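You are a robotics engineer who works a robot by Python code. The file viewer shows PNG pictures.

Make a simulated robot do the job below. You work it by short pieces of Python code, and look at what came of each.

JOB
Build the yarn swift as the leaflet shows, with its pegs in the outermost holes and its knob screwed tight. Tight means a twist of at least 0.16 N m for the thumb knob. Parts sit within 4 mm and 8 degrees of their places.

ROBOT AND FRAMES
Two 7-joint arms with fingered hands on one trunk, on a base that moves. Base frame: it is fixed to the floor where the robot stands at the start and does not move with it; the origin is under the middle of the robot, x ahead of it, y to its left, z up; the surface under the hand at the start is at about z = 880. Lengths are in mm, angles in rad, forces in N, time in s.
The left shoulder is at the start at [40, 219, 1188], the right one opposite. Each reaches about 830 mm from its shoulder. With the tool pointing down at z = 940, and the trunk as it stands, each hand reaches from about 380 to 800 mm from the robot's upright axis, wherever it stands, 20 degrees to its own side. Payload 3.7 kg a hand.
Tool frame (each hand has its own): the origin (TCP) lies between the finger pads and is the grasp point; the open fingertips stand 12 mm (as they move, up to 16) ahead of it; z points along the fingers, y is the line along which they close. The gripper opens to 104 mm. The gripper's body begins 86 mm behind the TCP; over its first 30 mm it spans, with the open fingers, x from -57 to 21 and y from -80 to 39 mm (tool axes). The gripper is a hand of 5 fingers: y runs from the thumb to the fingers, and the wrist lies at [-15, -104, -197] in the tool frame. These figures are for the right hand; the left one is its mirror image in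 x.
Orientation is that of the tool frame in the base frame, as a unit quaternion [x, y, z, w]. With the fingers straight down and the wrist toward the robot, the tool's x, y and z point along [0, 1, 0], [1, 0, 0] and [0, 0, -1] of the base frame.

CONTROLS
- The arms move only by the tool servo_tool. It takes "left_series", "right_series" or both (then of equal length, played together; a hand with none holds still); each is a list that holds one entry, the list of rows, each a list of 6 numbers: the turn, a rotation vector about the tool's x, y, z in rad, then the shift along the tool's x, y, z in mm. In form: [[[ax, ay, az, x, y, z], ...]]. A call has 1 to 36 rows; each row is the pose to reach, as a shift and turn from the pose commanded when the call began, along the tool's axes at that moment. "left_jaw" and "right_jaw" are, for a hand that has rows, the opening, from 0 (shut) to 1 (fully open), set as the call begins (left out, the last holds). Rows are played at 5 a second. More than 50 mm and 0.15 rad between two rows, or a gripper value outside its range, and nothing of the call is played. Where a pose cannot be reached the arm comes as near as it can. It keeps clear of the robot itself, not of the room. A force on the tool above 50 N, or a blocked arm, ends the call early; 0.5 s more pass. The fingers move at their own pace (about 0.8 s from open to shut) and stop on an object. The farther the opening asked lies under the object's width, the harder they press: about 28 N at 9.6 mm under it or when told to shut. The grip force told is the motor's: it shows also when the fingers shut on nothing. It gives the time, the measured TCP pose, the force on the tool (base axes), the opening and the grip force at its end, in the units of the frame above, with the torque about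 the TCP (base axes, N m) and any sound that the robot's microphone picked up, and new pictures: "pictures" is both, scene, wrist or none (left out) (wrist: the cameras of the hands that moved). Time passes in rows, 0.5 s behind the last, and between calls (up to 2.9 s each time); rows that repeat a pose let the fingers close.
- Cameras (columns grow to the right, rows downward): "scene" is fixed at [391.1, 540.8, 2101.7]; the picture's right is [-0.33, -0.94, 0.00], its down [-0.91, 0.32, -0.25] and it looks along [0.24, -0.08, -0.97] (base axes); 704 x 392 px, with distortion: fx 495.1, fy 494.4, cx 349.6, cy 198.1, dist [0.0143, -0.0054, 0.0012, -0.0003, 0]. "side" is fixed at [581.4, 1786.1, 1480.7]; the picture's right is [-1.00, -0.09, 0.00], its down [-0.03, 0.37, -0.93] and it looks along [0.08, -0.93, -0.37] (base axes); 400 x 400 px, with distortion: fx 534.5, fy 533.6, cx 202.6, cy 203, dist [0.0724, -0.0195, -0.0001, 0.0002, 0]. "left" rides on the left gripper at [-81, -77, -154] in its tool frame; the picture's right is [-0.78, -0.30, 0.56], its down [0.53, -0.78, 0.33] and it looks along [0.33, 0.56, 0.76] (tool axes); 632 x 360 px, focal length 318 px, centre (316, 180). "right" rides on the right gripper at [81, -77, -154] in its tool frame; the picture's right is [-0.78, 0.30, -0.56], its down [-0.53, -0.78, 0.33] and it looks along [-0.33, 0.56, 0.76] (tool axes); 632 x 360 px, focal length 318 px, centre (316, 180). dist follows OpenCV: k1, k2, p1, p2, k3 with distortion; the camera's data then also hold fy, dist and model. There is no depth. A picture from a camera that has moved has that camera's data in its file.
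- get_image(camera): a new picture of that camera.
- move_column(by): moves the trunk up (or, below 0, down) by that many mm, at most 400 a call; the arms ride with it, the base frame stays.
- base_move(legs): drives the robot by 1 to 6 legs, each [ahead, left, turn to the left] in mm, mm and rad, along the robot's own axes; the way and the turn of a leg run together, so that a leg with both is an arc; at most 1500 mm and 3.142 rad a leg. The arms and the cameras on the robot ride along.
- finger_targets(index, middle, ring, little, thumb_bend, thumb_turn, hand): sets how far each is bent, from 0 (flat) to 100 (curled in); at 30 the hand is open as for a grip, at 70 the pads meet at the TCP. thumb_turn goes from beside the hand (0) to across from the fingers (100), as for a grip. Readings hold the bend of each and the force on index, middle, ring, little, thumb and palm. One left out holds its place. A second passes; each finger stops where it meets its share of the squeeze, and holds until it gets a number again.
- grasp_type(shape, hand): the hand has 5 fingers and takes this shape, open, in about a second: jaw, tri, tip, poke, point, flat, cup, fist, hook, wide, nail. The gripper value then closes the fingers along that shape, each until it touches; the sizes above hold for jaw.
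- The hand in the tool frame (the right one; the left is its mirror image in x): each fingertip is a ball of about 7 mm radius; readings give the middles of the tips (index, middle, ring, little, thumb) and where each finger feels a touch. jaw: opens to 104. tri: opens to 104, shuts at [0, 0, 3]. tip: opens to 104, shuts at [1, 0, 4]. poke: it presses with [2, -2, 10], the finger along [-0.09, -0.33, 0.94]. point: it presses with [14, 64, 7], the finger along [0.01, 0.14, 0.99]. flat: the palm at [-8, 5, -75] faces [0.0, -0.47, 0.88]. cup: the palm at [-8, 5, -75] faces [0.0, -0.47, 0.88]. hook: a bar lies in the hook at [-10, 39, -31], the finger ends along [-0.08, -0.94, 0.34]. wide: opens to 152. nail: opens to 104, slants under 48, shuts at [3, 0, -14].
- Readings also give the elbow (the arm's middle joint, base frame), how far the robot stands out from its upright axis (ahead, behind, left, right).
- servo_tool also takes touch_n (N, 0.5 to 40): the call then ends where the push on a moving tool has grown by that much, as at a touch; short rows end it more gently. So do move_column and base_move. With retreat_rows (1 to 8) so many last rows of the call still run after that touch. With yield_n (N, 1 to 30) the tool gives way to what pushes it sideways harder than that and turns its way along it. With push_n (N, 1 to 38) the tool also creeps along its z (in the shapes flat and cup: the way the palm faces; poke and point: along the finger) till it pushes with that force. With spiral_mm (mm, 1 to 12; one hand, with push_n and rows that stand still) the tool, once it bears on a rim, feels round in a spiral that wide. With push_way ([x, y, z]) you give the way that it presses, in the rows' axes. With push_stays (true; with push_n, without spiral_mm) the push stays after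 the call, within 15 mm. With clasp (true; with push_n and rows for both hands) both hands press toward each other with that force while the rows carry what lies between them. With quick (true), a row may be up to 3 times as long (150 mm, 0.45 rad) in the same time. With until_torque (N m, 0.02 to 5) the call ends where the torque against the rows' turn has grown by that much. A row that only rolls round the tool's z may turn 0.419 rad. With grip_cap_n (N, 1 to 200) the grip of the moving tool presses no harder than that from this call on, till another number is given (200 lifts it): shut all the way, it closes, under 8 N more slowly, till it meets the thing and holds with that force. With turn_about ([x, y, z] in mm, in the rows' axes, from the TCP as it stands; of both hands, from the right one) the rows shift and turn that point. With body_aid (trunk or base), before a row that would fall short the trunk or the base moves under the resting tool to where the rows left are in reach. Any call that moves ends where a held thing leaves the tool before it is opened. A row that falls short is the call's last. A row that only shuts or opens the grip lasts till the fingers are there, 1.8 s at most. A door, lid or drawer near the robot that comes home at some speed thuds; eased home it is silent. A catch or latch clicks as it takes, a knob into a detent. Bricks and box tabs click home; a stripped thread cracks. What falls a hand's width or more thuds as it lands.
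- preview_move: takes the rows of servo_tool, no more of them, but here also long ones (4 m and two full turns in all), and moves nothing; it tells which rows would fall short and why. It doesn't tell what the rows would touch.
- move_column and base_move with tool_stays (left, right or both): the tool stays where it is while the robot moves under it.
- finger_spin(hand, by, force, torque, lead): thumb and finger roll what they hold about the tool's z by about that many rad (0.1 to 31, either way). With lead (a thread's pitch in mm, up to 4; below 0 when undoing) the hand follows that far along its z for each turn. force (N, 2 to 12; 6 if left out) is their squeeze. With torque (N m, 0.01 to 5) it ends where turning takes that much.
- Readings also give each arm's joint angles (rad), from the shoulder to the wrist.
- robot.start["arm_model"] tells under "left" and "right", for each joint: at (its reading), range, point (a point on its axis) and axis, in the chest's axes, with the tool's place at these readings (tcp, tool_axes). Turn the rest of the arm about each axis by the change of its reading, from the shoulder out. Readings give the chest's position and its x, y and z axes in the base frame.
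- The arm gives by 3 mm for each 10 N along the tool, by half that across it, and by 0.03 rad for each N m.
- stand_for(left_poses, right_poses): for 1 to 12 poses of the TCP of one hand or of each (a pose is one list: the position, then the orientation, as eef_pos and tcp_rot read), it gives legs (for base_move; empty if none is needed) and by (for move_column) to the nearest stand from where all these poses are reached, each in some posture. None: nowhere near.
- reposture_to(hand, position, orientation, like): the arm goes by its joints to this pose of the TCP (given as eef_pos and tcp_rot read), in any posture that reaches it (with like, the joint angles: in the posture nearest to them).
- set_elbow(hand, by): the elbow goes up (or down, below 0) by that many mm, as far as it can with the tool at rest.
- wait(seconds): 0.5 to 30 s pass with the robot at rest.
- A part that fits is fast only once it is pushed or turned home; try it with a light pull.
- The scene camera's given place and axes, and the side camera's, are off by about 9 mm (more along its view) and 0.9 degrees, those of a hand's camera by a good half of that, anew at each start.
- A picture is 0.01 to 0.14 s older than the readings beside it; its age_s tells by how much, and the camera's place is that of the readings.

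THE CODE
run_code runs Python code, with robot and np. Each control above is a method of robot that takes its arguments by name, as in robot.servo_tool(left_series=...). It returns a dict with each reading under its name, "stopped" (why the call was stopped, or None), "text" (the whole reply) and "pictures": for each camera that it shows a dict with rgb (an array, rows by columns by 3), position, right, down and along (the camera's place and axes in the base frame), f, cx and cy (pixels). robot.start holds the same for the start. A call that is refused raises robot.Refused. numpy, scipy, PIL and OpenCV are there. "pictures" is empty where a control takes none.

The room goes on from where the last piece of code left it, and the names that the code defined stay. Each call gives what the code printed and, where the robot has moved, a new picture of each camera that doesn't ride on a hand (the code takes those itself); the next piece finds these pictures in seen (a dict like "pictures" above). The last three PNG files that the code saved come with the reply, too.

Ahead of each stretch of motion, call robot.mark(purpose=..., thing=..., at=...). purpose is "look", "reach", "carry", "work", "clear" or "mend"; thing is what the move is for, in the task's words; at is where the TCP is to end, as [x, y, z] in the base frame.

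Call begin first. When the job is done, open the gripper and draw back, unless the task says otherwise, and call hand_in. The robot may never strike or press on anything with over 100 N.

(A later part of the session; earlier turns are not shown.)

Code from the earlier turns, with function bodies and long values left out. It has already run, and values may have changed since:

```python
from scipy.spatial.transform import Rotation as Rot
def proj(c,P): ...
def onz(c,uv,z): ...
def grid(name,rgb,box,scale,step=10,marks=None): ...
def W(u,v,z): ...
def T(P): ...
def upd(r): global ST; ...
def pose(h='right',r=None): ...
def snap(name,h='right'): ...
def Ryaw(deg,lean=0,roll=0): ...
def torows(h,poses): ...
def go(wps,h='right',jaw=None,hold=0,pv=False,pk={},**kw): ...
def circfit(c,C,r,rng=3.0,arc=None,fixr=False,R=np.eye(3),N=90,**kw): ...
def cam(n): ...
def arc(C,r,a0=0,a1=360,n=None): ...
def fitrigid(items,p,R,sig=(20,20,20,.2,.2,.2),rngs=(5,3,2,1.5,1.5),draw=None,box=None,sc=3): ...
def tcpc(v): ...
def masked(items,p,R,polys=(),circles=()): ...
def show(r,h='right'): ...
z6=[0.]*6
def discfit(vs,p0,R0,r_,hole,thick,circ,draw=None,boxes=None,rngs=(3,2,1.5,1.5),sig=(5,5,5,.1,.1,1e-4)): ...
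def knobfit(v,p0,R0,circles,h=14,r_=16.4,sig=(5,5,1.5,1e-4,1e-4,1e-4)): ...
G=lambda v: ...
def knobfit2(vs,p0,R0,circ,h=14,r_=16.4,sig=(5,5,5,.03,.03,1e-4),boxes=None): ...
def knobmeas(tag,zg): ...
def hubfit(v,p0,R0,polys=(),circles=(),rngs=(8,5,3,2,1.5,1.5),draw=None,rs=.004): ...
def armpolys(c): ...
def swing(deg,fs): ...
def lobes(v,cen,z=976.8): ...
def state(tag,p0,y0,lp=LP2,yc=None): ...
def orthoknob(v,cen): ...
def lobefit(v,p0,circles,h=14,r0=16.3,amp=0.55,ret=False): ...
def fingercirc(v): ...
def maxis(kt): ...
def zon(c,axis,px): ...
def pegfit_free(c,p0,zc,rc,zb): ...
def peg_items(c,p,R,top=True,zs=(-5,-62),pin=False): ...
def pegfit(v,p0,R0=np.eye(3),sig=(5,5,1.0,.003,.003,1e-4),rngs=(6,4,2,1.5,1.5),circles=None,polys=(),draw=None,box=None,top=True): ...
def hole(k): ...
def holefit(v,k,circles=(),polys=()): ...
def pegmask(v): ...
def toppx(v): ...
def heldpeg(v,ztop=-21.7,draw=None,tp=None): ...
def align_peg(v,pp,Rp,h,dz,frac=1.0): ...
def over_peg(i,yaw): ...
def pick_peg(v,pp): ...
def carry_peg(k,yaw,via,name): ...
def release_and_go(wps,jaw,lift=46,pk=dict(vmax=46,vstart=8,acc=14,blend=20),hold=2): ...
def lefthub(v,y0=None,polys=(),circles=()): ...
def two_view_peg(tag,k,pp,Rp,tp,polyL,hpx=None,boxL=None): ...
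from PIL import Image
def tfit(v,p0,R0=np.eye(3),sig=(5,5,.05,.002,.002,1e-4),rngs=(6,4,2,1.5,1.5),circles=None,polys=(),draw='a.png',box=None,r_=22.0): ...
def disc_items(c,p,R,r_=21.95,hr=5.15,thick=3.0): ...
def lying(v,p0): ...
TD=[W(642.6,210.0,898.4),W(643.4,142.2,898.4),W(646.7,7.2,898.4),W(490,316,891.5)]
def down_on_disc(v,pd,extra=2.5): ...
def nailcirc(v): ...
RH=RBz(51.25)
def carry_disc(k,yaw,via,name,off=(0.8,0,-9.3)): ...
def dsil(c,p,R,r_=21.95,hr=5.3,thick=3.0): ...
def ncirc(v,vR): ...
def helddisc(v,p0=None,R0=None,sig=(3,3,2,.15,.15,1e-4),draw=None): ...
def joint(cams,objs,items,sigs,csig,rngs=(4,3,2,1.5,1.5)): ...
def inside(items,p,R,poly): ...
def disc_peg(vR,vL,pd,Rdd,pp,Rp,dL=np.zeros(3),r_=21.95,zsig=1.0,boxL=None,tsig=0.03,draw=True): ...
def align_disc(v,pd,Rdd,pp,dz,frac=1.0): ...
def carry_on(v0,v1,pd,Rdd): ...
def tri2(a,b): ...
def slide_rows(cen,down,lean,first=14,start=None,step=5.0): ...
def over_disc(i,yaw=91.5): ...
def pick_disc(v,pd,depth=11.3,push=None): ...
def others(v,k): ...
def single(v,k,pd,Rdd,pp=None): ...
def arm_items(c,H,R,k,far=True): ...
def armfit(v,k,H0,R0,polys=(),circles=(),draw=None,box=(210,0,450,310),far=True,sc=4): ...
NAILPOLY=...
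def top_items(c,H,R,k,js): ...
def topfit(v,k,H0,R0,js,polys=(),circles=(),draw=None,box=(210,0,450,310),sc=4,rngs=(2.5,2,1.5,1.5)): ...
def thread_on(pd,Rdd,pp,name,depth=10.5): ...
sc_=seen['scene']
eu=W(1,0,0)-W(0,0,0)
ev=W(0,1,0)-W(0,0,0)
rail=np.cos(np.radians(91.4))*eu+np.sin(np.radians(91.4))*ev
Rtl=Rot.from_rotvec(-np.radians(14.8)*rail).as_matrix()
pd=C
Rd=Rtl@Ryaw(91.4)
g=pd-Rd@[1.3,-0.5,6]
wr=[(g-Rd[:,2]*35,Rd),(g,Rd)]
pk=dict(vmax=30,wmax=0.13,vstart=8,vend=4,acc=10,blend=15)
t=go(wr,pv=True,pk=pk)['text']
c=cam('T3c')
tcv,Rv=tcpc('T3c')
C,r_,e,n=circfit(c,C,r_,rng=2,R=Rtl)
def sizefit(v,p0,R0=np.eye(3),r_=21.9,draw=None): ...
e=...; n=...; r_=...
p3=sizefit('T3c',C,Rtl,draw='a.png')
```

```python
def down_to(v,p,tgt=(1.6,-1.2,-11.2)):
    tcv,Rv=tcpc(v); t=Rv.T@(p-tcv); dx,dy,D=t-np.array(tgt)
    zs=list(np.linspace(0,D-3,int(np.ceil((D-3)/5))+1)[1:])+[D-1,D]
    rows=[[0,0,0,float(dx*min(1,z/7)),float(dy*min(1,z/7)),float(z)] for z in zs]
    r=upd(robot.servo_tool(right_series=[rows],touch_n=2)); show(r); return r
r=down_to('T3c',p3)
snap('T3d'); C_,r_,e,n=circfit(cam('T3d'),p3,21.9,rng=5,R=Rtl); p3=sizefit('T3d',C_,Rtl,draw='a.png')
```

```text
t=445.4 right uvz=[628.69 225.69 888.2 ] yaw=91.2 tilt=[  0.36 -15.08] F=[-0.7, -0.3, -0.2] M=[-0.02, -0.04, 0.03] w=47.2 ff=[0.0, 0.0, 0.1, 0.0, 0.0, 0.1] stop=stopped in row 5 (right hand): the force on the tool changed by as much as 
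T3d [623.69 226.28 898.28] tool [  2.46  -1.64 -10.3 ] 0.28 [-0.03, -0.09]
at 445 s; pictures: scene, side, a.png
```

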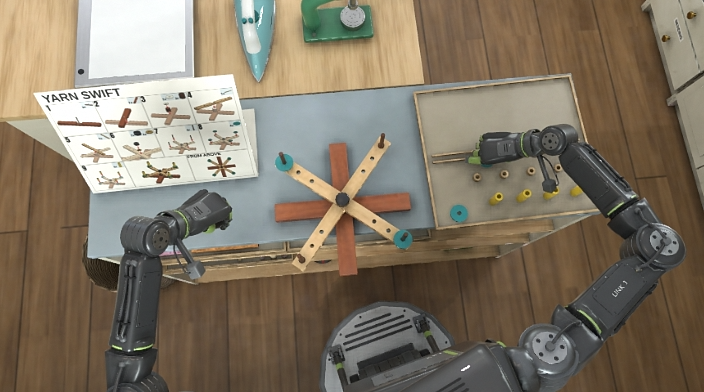

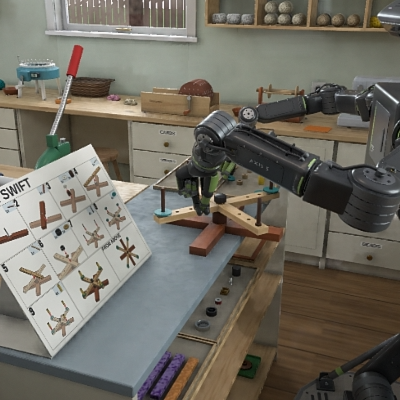

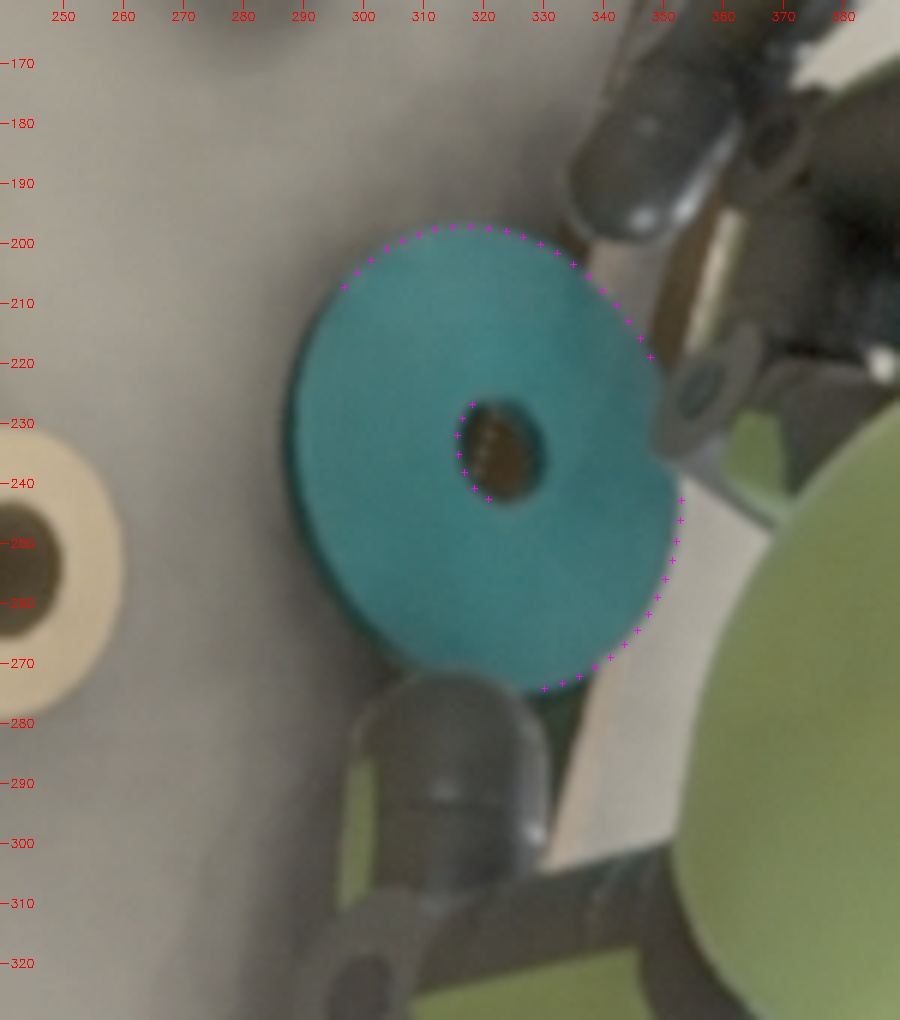

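```python
r=upd(robot.servo_tool(right_series=[[z6]],right_jaw=0,grip_cap_n=5)); show(r); print(r['right_fingertips'])
ff=r['right_finger forces']; assert ff[0]>2 and ff[4]>2 and 34<r['right_width']<44
tz=[r['right_touch'][i][2] for i in (0,4)]; assert min(tz)>-12.5
r=upd(robot.servo_tool(right_series=[[[0,0,0,0,0,-z] for z in (2,6,12,19,26)]])); show(r); print(r['right_fingertips'])
snap('T3e'); tcv,Rv=tcpc('T3e'); pd,Rdd=helddisc('T3e',tcv+Rv@[2.5,0,-9],Rtl,draw='a.png'); print(np.degrees(Rv.T@Rdd[:,2]))
```

```text
t=446.3 right uvz=[628.59 225.67 888.1 ] yaw=91.1 tilt=[  0.23 -15.06] F=[-0.49, -0.01, 0.78] M=[-0.02, 0.02, 0.0] w=38.6 ff=[3.1, 0.0, 0.1, 0.0, 3.6, 0.1] stop=
    right_touch: [[1.2, 21.4, -11.0], -, -, -, [-0.1, -21.8, -9.3]]
[[1.4, 24.6, -13.5], [-8.9, -3.4, -49.1], [-25.3, -7.7, -57.8], [-36.1, -8.2, -63.2], [0.6, -28.7, -15.2]]
t=448.4 right uvz=[622.44 223.9  911.8 ] yaw=91.1 tilt=[  0.23 -15.06] F=[1.3, -0.2, -0.7] M=[-0.03, 0.03, 0.0] w=36.8 ff=[4.6, 0.0, 0.0, 0.0, 4.5, 0.0] stop=
    right_touch: [[-0.7, 20.5, -7.6], -, -, -, [-1.6, -20.5, -8.0]]
[[1.4, 24.6, -13.5], [-8.8, -3.3, -57.1], [-25.9, -4.6, -63.5], [-36.9, -5.7, -68.7], [1.0, -26.4, -14.8]]
T3e disc top [618.99 227.32 920.03] tilt [ -4.5  -18.09] [0.45 0.21 0.47 0.72 0.63] [-0.01, 0.02] tool [ 1.91 -0.43 -8.03]
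[  3.57  -0.1  -57.18]
at 448 s; pictures: scene, side, a.png
```

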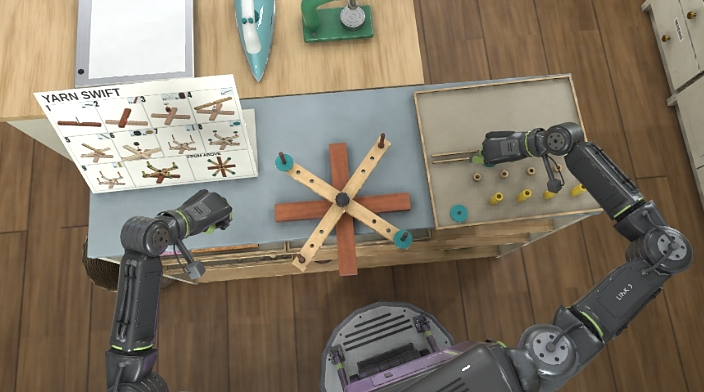

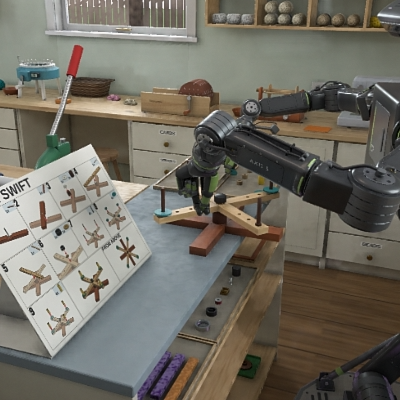

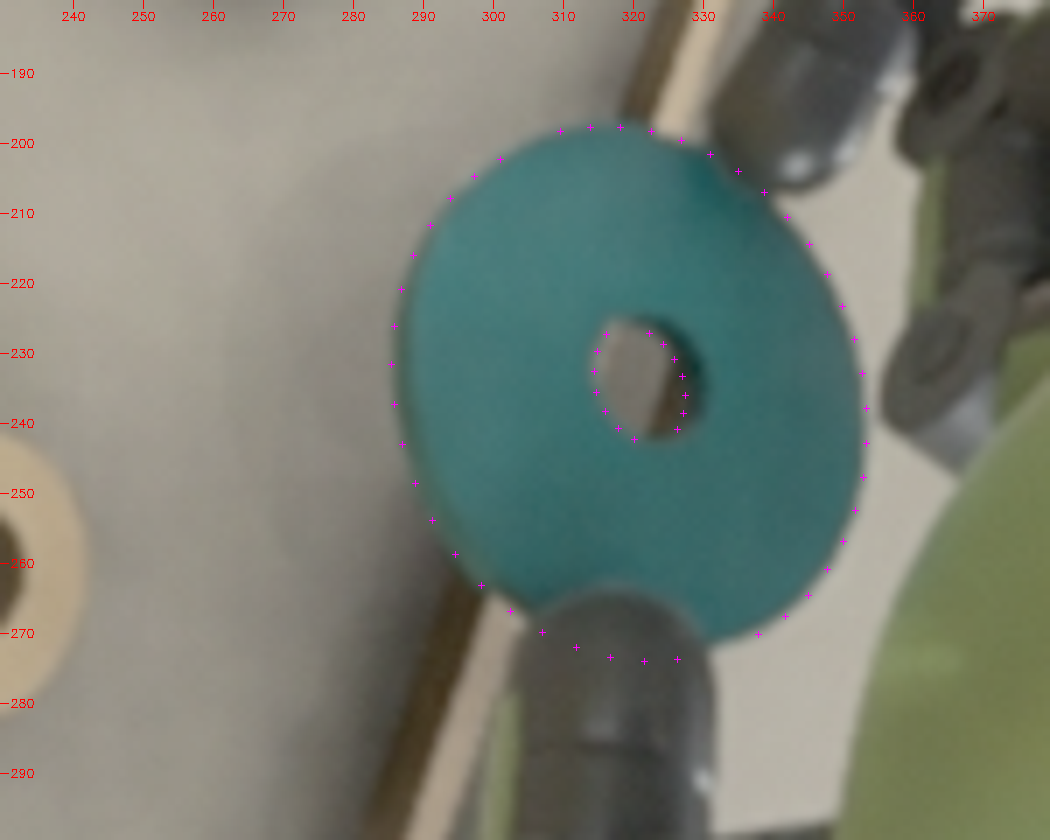

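```python
Rd=Ryaw(62)@Rot.from_rotvec([0,np.radians(3.0),0]).as_matrix(); hov=hole(2)+[0,0,78]-Rd@np.array([2.2,-0.6,-6.0])
robot.mark(purpose="carry",thing="third teal disc",at=[float(x) for x in hov-[0,0,65]])
wr=[(W(630,300,1000),Ryaw(80)@Rot.from_rotvec([0,np.radians(-5),0]).as_matrix()),(W(655,440,1042),Rd),(hov+[0,0,7],Rd),(hov,Rd)]
pk=dict(vmax=30,wmax=0.08,vstart=5,acc=6,vend=3,blend=25)
t=go(wr,pv=True,pk=pk)['text']; assert t.startswith('every row')
r=go(wr,pk=pk); print(r['right_fingertips'])
snap('R86'); pd,Rdd=helddisc('R86',draw='b.png')
Image.fromarray(G('R86')).resize((1264,720)).save('c.png')
```

```text
16 every row is in reach
right fingertips at the last pose, as now bent (base frame): [[783.0, 342.0, 1044.0], [774.0, 312.0, 1086.0], [786.0, 299.0, 1092.0], [794.0, 291.0, 1097.0], [749.0, 303.0, 1045.0]]
t=452.7 right uvz=[ 665.06  502.56 1029.2 ] yaw=62.2 tilt=[0.   3.19] F=[-0.1, -0.7, -0.7] M=[0.02, -0.04, 0.0] w=36.8 ff=[4.3, 0.0, 0.0, 0.0, 4.5, 0.0] stop=
    right_touch: [[-0.8, 20.3, -8.4], -, -, -, [-1.5, -20.9, -7.5]]
[[1.4, 24.6, -13.5], [-8.8, -3.3, -57.1], [-25.9, -4.6, -63.5], [-36.9, -5.7, -68.7], [1.0, -26.4, -14.8]]
R86 disc top [ 662.71  503.11 1039.22] tilt [-3.47 -3.59] [0.29 0.1  0.46 0.76 0.58] [-0.01, -0.01] tool [ 2.23 -0.54 -7.98]
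at 453 s; pictures: scene, side, b.png, c.png
```

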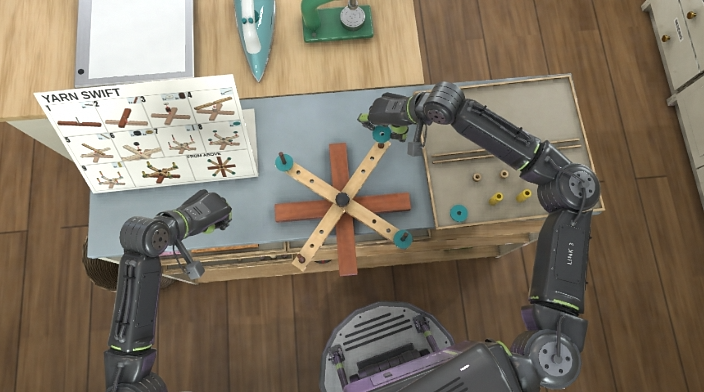

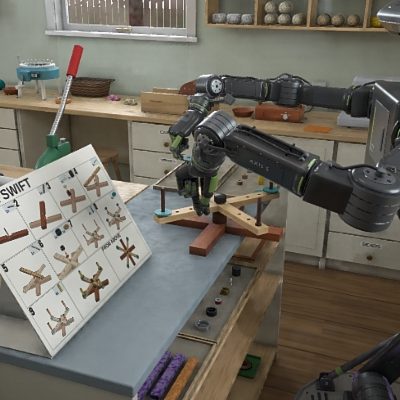

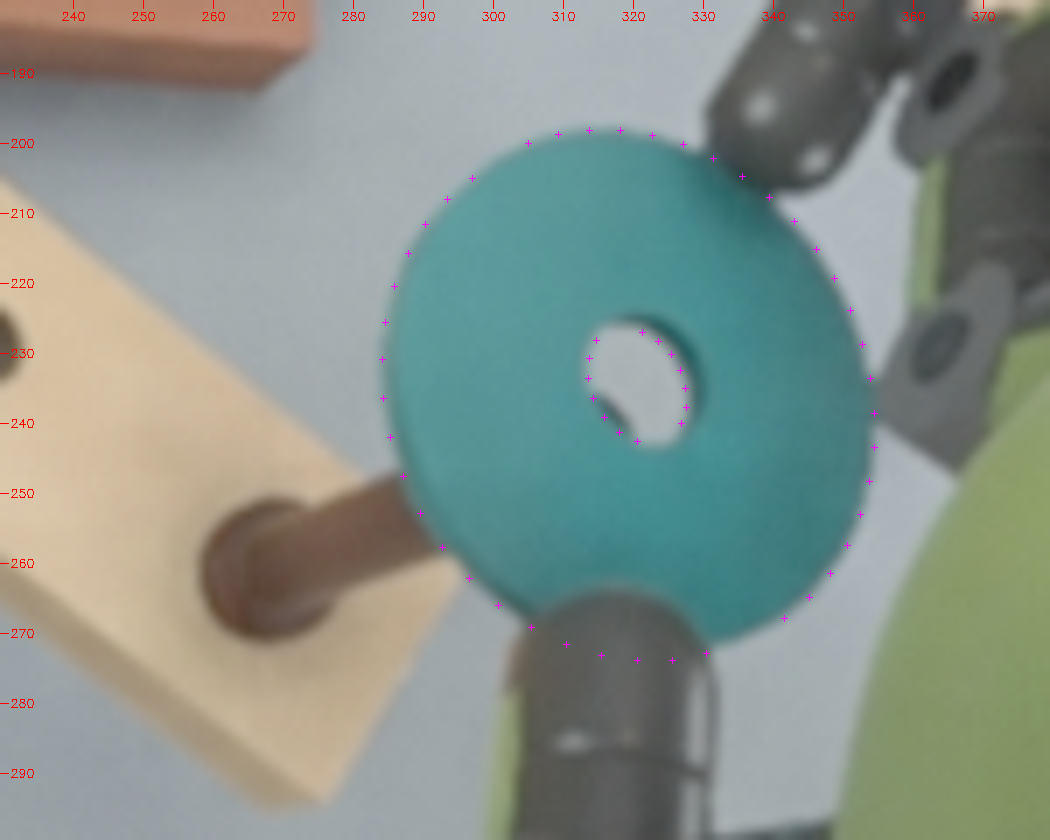

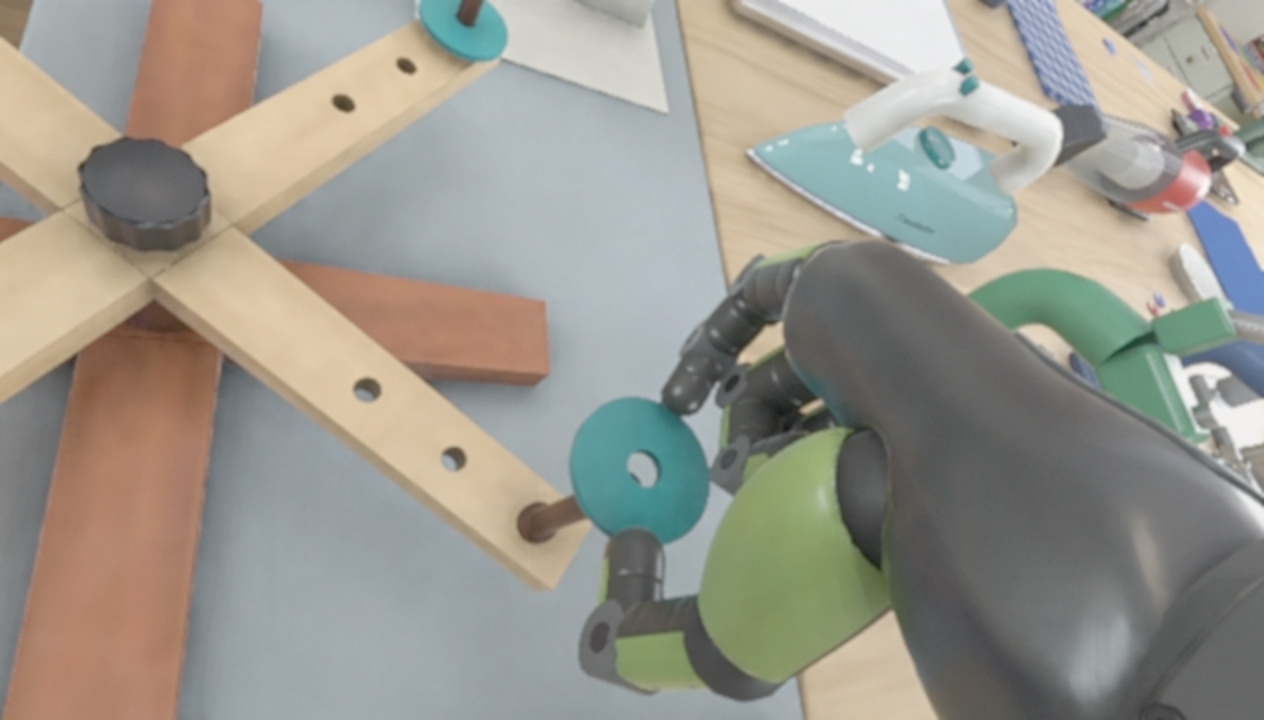

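```python
def measure_disc(v,k,pd,Rdd,js,pp=None,box=(0,0,400,310)):
    qd=proj(cam(v),pd+arc((0,0,-1.5),24,n=40)[0]@Rdd.T)
    if pp is None: pp=hole(k)+[0,0,70.5]
    _,_,pq,_,_=disc_peg(v,None,pd,Rdd,pp,np.eye(3),r_=21.73,zsig=1.0,tsig=0.003,draw=False)
    H2,R2=topfit(v,k,pq-[0,0,71],RH,js,polys=[qd.tolist(),NAILPOLY]+others(v,k),draw='b.png',box=box,sc=3,rngs=(3,2,1.5,1.5))
    return disc_peg(v,None,pd,Rdd,H2+[0,0,71.3],np.eye(3),r_=21.73,zsig=0.3,tsig=0.003)
pd,Rdd,pp,Rp,_=measure_disc('R86',2,pd,Rdd,(0,1,2,3))
```

```text
top pts 10
disc [ 661.8   502.77 1040.58] [-3.49 -3.73] tool [ 2.95 -1.26 -9.3 ] | peg [ 664.26  500.46 1027.26] [-0.04  0.14] | disc bottom - peg top [-2.22  2.19 10.32] sd [0.54 0.18 0.85] dL [0. 0. 0.] [-0.05, 0.0, -0.54, 0.24, -0.0, 0.06]
R86 hole [662.81 500.   957.89] [ 0.07 -0.18 51.25] [0.1  0.1  0.36] [-0.0, -0.07, 0.06, -0.02, 0.0, -0.14, -0.1, -0.14, -0.04, -0.01, -0.43, -0.42]
top pts 12
disc [ 661.8   502.77 1040.58] [-3.49 -3.73] tool [ 2.95 -1.26 -9.3 ] | peg [ 663.33  500.11 1028.93] [ 0.01 -0.05] | disc bottom - peg top [-1.29  2.54  8.65] sd [0.38 0.18 0.57] dL [0. 0. 0.] [-0.05, 0.0, -0.58, 0.32, -0.09, -0.05]
at 453 s; pictures: b.png, a.png
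```

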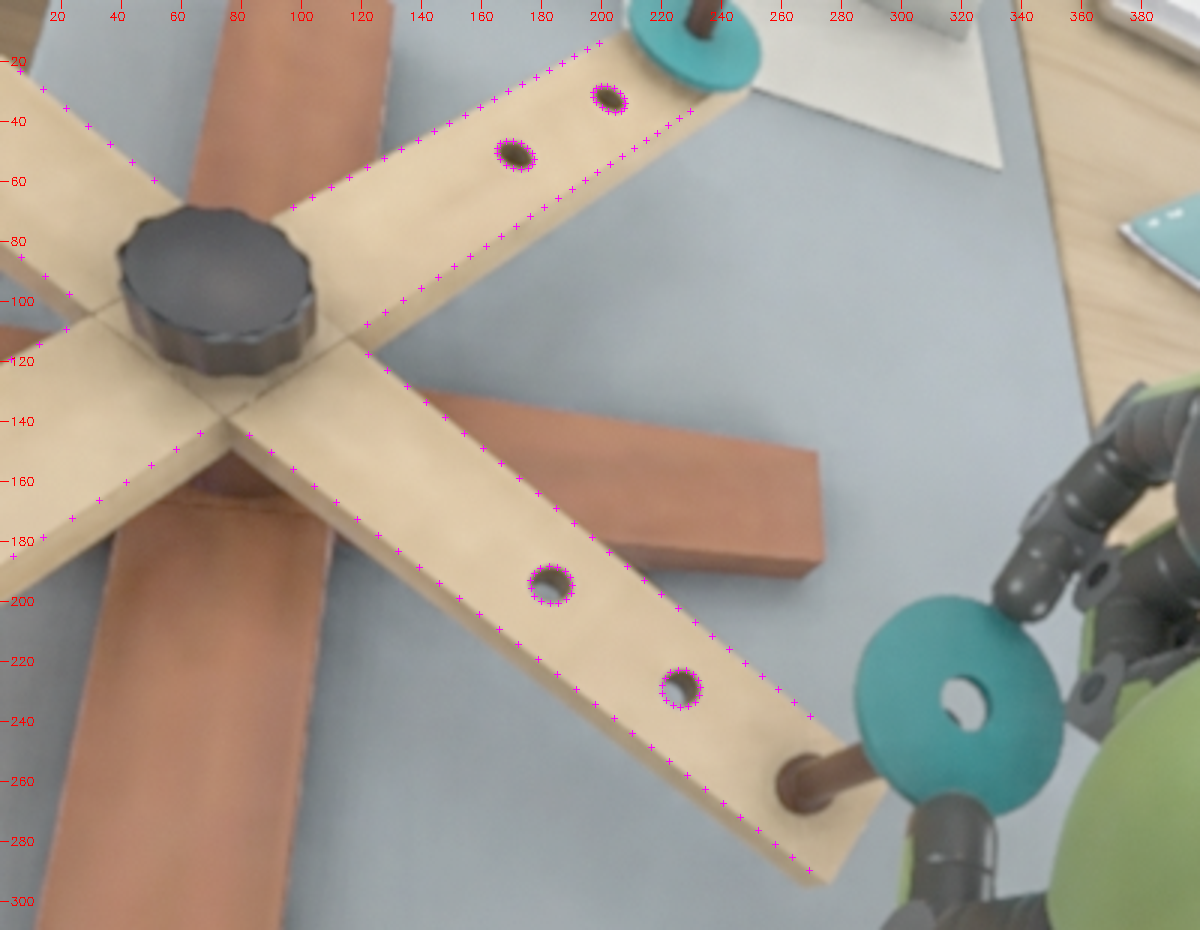

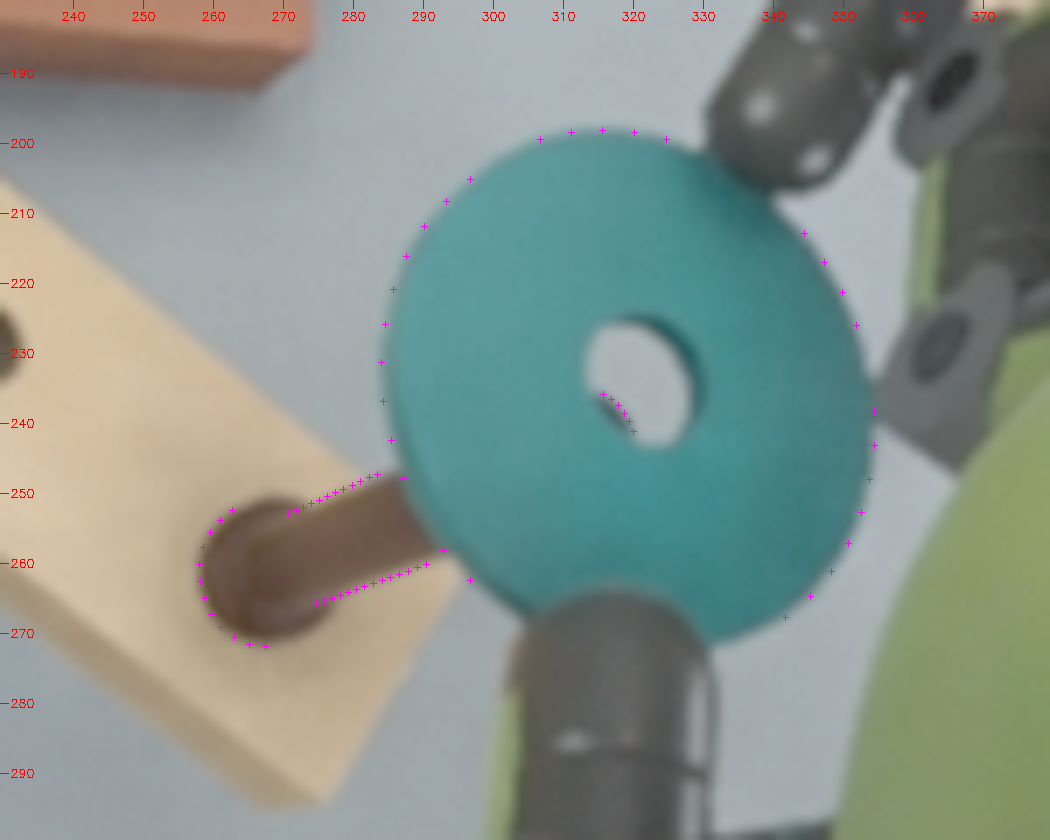

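```python
g,Rg=align_disc('R86',pd,Rdd,pp,1.5,frac=0.7)
r=go([(g,Rg)],pk=dict(vmax=4,wmax=0.025,vstart=2,vend=1.5,acc=1.5))
snap('R87'); pd,Rdd=carry_on('R86','R87',pd,Rdd); pd,Rdd=helddisc('R87',pd,Rdd)
pd,Rdd,pp,Rp,_=measure_disc('R87',2,pd,Rdd,(0,1,2,3),pp=pp)
```

```text
t=453.8 right uvz=[ 664.03  499.72 1021.9 ] yaw=62.1 tilt=[-0.02  6.65] F=[-0.7, 0.2, 0.1] M=[0.03, -0.01, 0.03] w=36.8 ff=[4.5, 0.1, 0.1, 0.0, 4.5, 0.1] stop=
    right_touch: [[-0.7, 21.2, -7.7], -, -, -, [-1.3, -20.6, -8.4]]
R87 disc top [ 663.87  501.69 1030.49] tilt [-1.15 -0.36] [0.3  0.12 0.51 0.75 0.58] [-0.04, 0.01] tool [ 2.14 -0.47 -7.94]
top pts 23
disc [ 663.04  501.34 1031.93] [-1.2  -0.39] tool [ 2.87 -1.17 -9.31] | peg [ 663.3   500.56 1025.92] [-0.11 -0.3 ] | disc bottom - peg top [-0.22  0.72  3.02] sd [0.51 0.17 0.84] dL [0. 0. 0.] [-0.07, -0.01, -0.38, 0.27, -0.13, -0.11]
R87 hole [662.88 500.16 955.79] [ 0.49 -0.16 51.13] [0.09 0.11 0.36] [0.06, -0.07, -0.06, -0.0, 0.0, -0.13, -0.24, -0.18, -0.07, 0.04, -0.38, -0.34]
top pts 24
disc [ 663.04  501.34 1031.93] [-1.2  -0.39] tool [ 2.87 -1.17 -9.31] | peg [ 662.84  500.37 1026.72] [-0.1  -0.41] | disc bottom - peg top [0.24 0.92 2.22] sd [0.35 0.16 0.58] dL [0. 0. 0.] [-0.07, -0.01, -0.4, 0.34, -0.18, -0.14]
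at 454 s; pictures: scene, side, b.png, a.png
```

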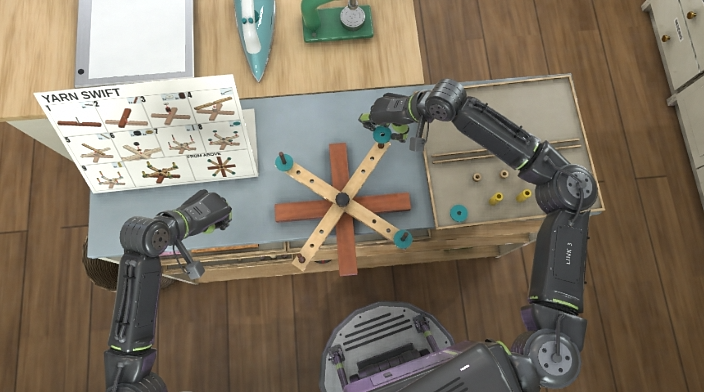

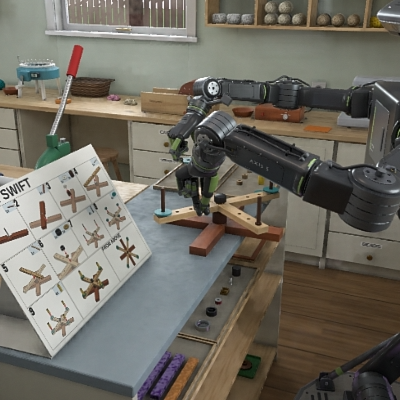

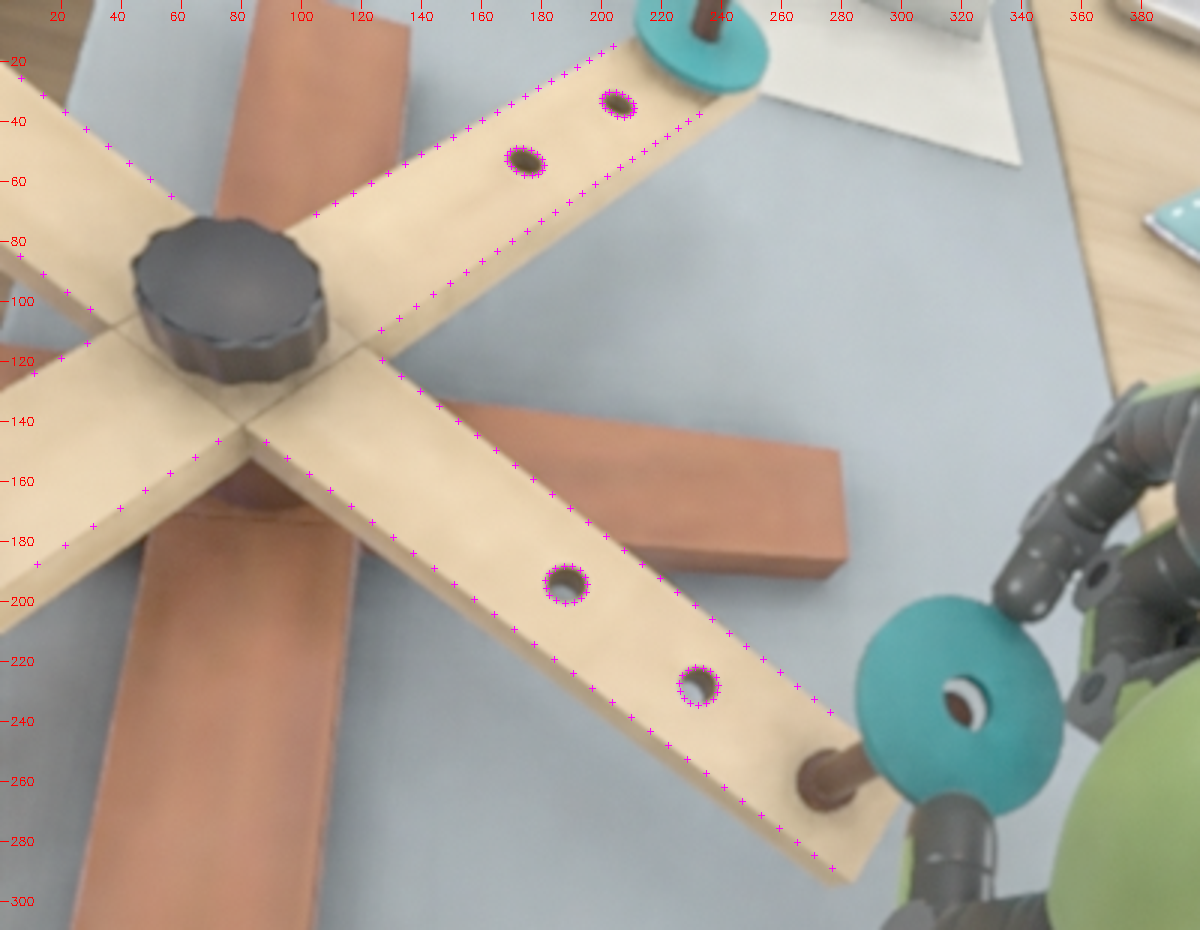

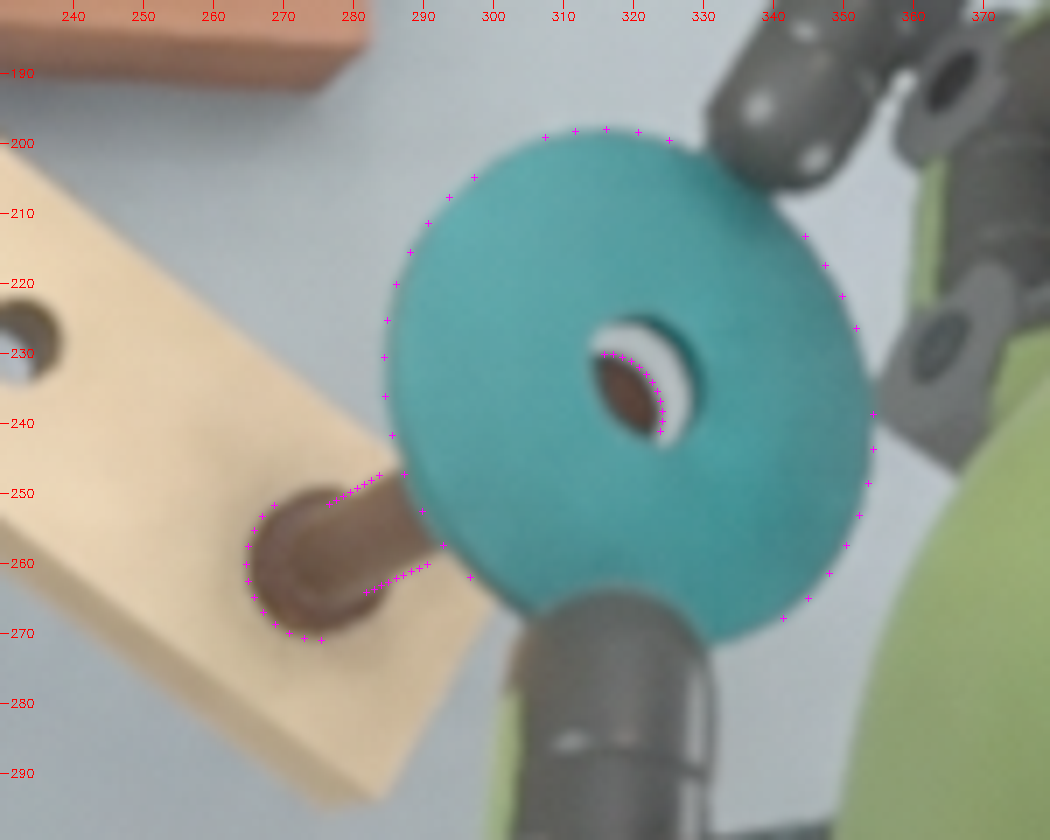

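```python
r=thread_on(pd,Rdd,pp,"third teal disc")
snap('R88'); grid('a.png',G('R88'),(230,180,380,300),7,10)
```

```text
t=455.6 right uvz=[ 665.68  498.9  1008.5 ] yaw=62.1 tilt=[0.09 6.61] F=[0.5, -0.2, -0.8] M=[0.02, 0.04, -0.03] w=35.5 ff=[4.1, 0.0, 0.0, 0.0, 4.2, 0.1] stop=
    right_touch: [[-1.3, 19.7, -8.0], -, -, -, [-1.2, -21.9, -7.4]]
[[1.4, 24.6, -13.5], [-8.8, -3.3, -57.1], [-25.9, -4.6, -63.5], [-37.0, -6.1, -69.6], [1.9, -27.2, -13.5]]
at 456 s; pictures: scene, side, a.png
```

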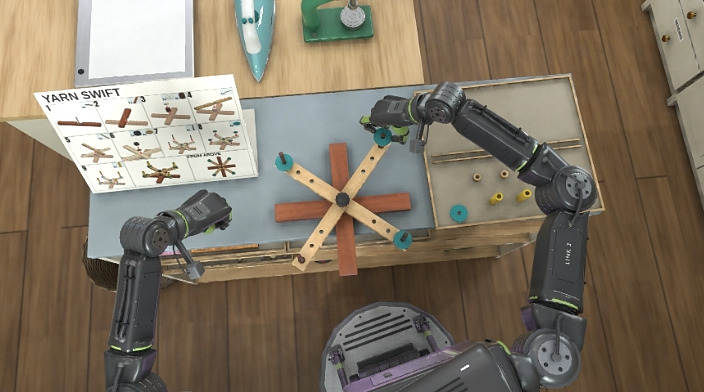

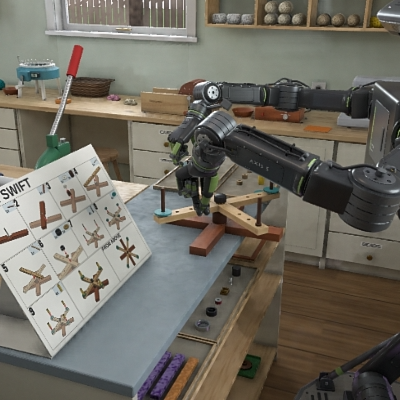

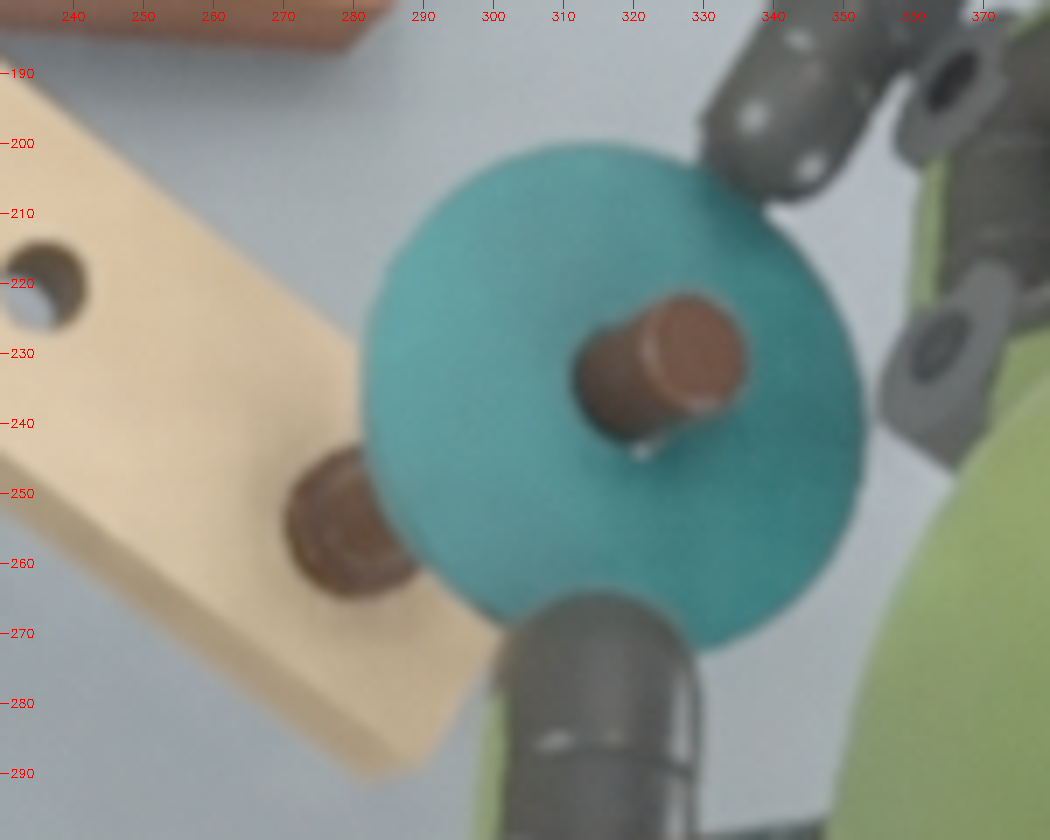

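```python
pr,Rr=pose('right'); cen=pr+Rr@[3.5,-1.2,-7.5]
ps=slide_rows(cen,49,0.0)
r=upd(robot.servo_tool(right_series=[torows('right',ps)],touch_n=2)); show(r)
snap('R89'); grid('b.png',G('R89'),(250,170,400,290),7,10)
assert not r['stopped']
DISCON=[3,1,2]
g,Rd=over_disc(3,86)
robot.mark(purpose="reach",thing="fourth teal disc",at=[float(x) for x in g-[0,0,22]])
r=release_and_go([(W(600,410,1040),Ryaw(72)),(g+[0,0,70],Rd),(g,Rd)],0.45,lift=66,pk=dict(vmax=44,vstart=8,acc=12,blend=22))
snap('T4'); snap('L90','left'); lefthub('L90',circles=[(278,112,24)])
pd=lying('T4',TD[3]); p4=sizefit('T4',pd)
grid('a.png',G('T4'),(150,100,450,360),3,20)
```

```text
t=458.4 right uvz=[665.08 498.03 960.3 ] yaw=62.1 tilt=[-0.02  6.65] F=[-0.8, 0.1, 0.3] M=[-0.01, -0.03, -0.02] w=35.2 ff=[4.5, 0.0, 0.0, 0.1, 4.6, 0.0] stop=
    right_touch: [[-0.6, 19.6, -7.1], -, -, -, [-1.4, -22.0, -6.7]]
t=463.1 right uvz=[491.22 318.1  905.2 ] yaw=85.9 tilt=[-0.11  0.02] F=[-0.7, -0.3, -0.4] M=[0.0, 0.01, 0.02] w=45.9 ff=[0.0, 0.0, 0.0, 0.0, 0.0, 0.1] stop=
L90 hub [529.61 606.7  957.02] [-0.13  0.   50.77] [0.11 0.22 0.2 ] [-0.04, 0.03, -0.05, 0.15, -0.11, -0.06, 0.55, 0.2, -0.04, -0.04, 0.1, -0.16, -0.16]
cross [530.02 606.46 901.11] [-0.01 -0.01 -0.31] [0.1  0.19 0.2 ] [0.32, 0.42, -0.12, 0.19, 0.15, 0.12, -0.23, 0.06, 0.22, 0.15, -0.31, 0.35]
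cross [530.13 606.36 900.97] [-0.02 -0.01 -0.3 ] [0.09 0.19 0.2 ] [0.32, 0.43, -0.08, 0.21, 0.13, 0.09, -0.23, 0.1, 0.21, 0.19, -0.28, 0.3]
arms to base 51.06912912439739
T4 disc [488.5  316.71 891.5 ] 21.91 0.11 81 hole [488.64 316.76 891.5 ] 5.15 tool [ 1.52 -2.26 12.63]
T4 [488.8  317.   891.04] tool [ 1.24 -1.95 13.1 ] 0.54 [-0.01, -0.07]
at 463 s; pictures: scene, side, b.png, a.png
```

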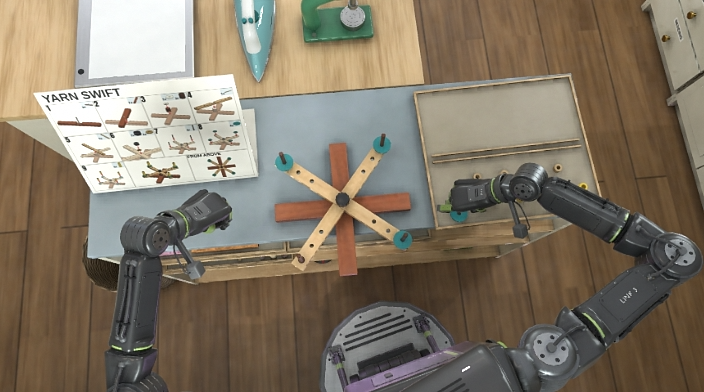

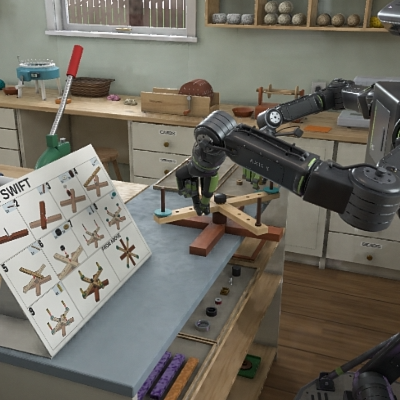

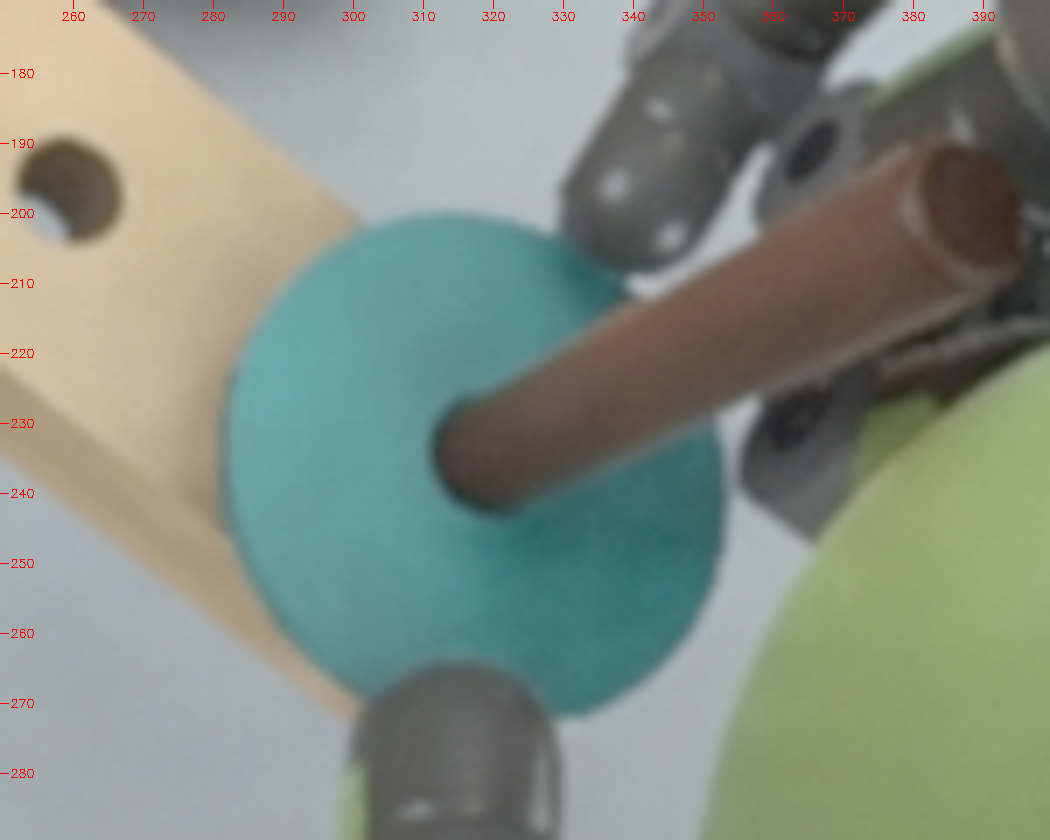

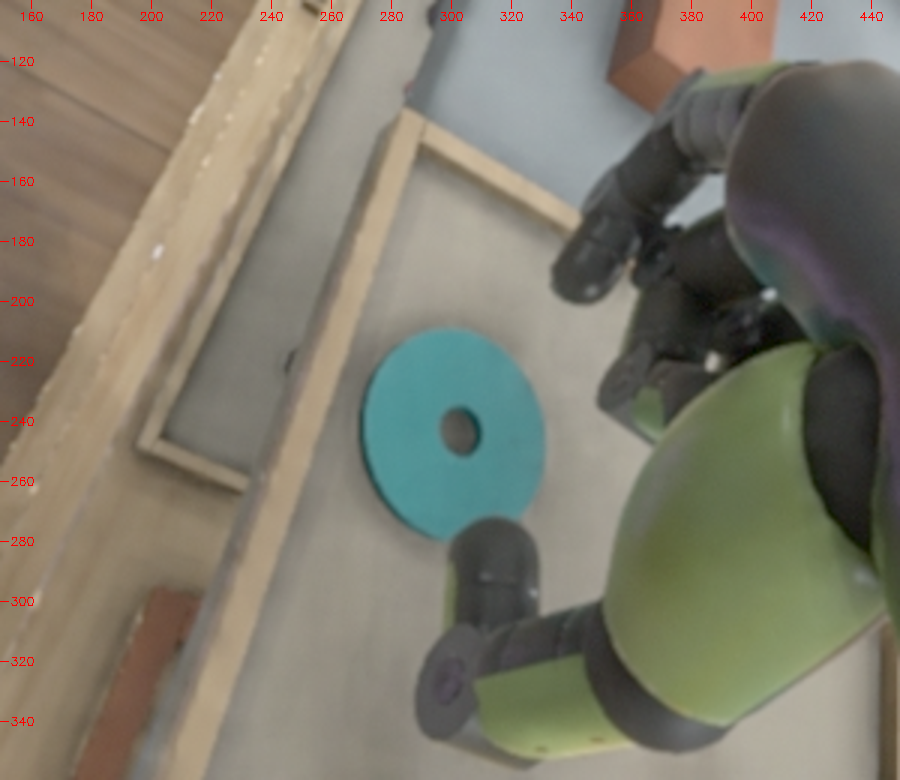

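```python
r=down_to('T4',p4,tgt=(1.3,-0.8,-12.0))
snap('T4b'); C_,r_,e,n=circfit(cam('T4b'),p4,21.9,rng=5); p4=sizefit('T4b',C_)
tcv,Rv=tcpc('T4b'); t=Rv.T@(p4-tcv); assert abs(t[0]-1.3)<2 and abs(t[1]+0.8)<3 and t[2]<-8
r=upd(robot.servo_tool(right_series=[[z6,z6]],right_jaw=0,grip_cap_n=5,push_n=2.5)); show(r); print(r['right_fingertips'])
ff=r['right_finger forces']; assert ff[0]>2 and ff[4]>2 and 34<r['right_width']<44
r=upd(robot.servo_tool(right_series=[[[0,0,0,0,0,-z] for z in (2,6,12,19,26)]])); show(r); print(r['right_fingertips'])
snap('T4c'); pd,Rdd=helddisc('T4c',draw='a.png'); tcv,Rv=tcpc('T4c'); print(np.degrees(Rv.T@Rdd[:,2]))
```

```text
t=465.0 right uvz=[493.63 315.92 881.9 ] yaw=85.9 tilt=[-0.11  0.02] F=[-0.5, -0.2, 1.5] M=[-0.03, -0.01, 0.0] w=46.1 ff=[0.7, 0.0, 0.0, 0.1, 0.1, 0.0] stop=stopped in row 7 (right hand): the force on the tool changed by as much as 
    right_touch: [[4.4, 28.4, -5.7], -, -, -, -]
T4b [490.22 317.92 892.55] tool [ 2.46 -0.4  -9.31] 0.3 [-0.01, 0.06]
t=466.6 right uvz=[493.38 316.07 881.8 ] yaw=85.9 tilt=[-0.11  0.02] F=[0.16, -0.56, 2.66] M=[0.04, -0.01, -0.01] w=37.3 ff=[6.2, 0.0, 0.1, 0.0, 5.6, 0.0] stop=
    right_touch: [[3.1, 22.1, -8.9], -, -, -, [1.0, -22.4, -8.6]]
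[[2.2, 24.4, -14.9], [-9.2, -3.2, -56.0], [-24.8, -6.7, -62.8], [-35.7, -6.9, -68.4], [1.0, -27.0, -15.9]]
t=468.0 right uvz=[490.62 315.98 907.2 ] yaw=85.9 tilt=[-0.13 -0.09] F=[-0.2, 0.2, 0.5] M=[-0.04, 0.02, 0.0] w=37.5 ff=[4.2, 0.0, 0.0, 0.0, 4.1, 0.0] stop=
    right_touch: [[1.2, 23.0, -7.2], -, -, -, [0.6, -21.1, -7.7]]
[[2.1, 25.7, -13.8], [-8.7, -2.9, -57.5], [-24.8, -5.0, -64.1], [-37.2, -6.0, -69.2], [1.0, -27.0, -15.9]]
T4c disc top [489.51 317.5  915.41] tilt [-0.77 -0.46] [0.3  0.18 0.48 0.53 0.51] [-0.01, -0.01] tool [ 2.41  0.11 -8.19]
[  0.58   0.51 -57.29]
at 468 s; pictures: scene, side, a.png
```

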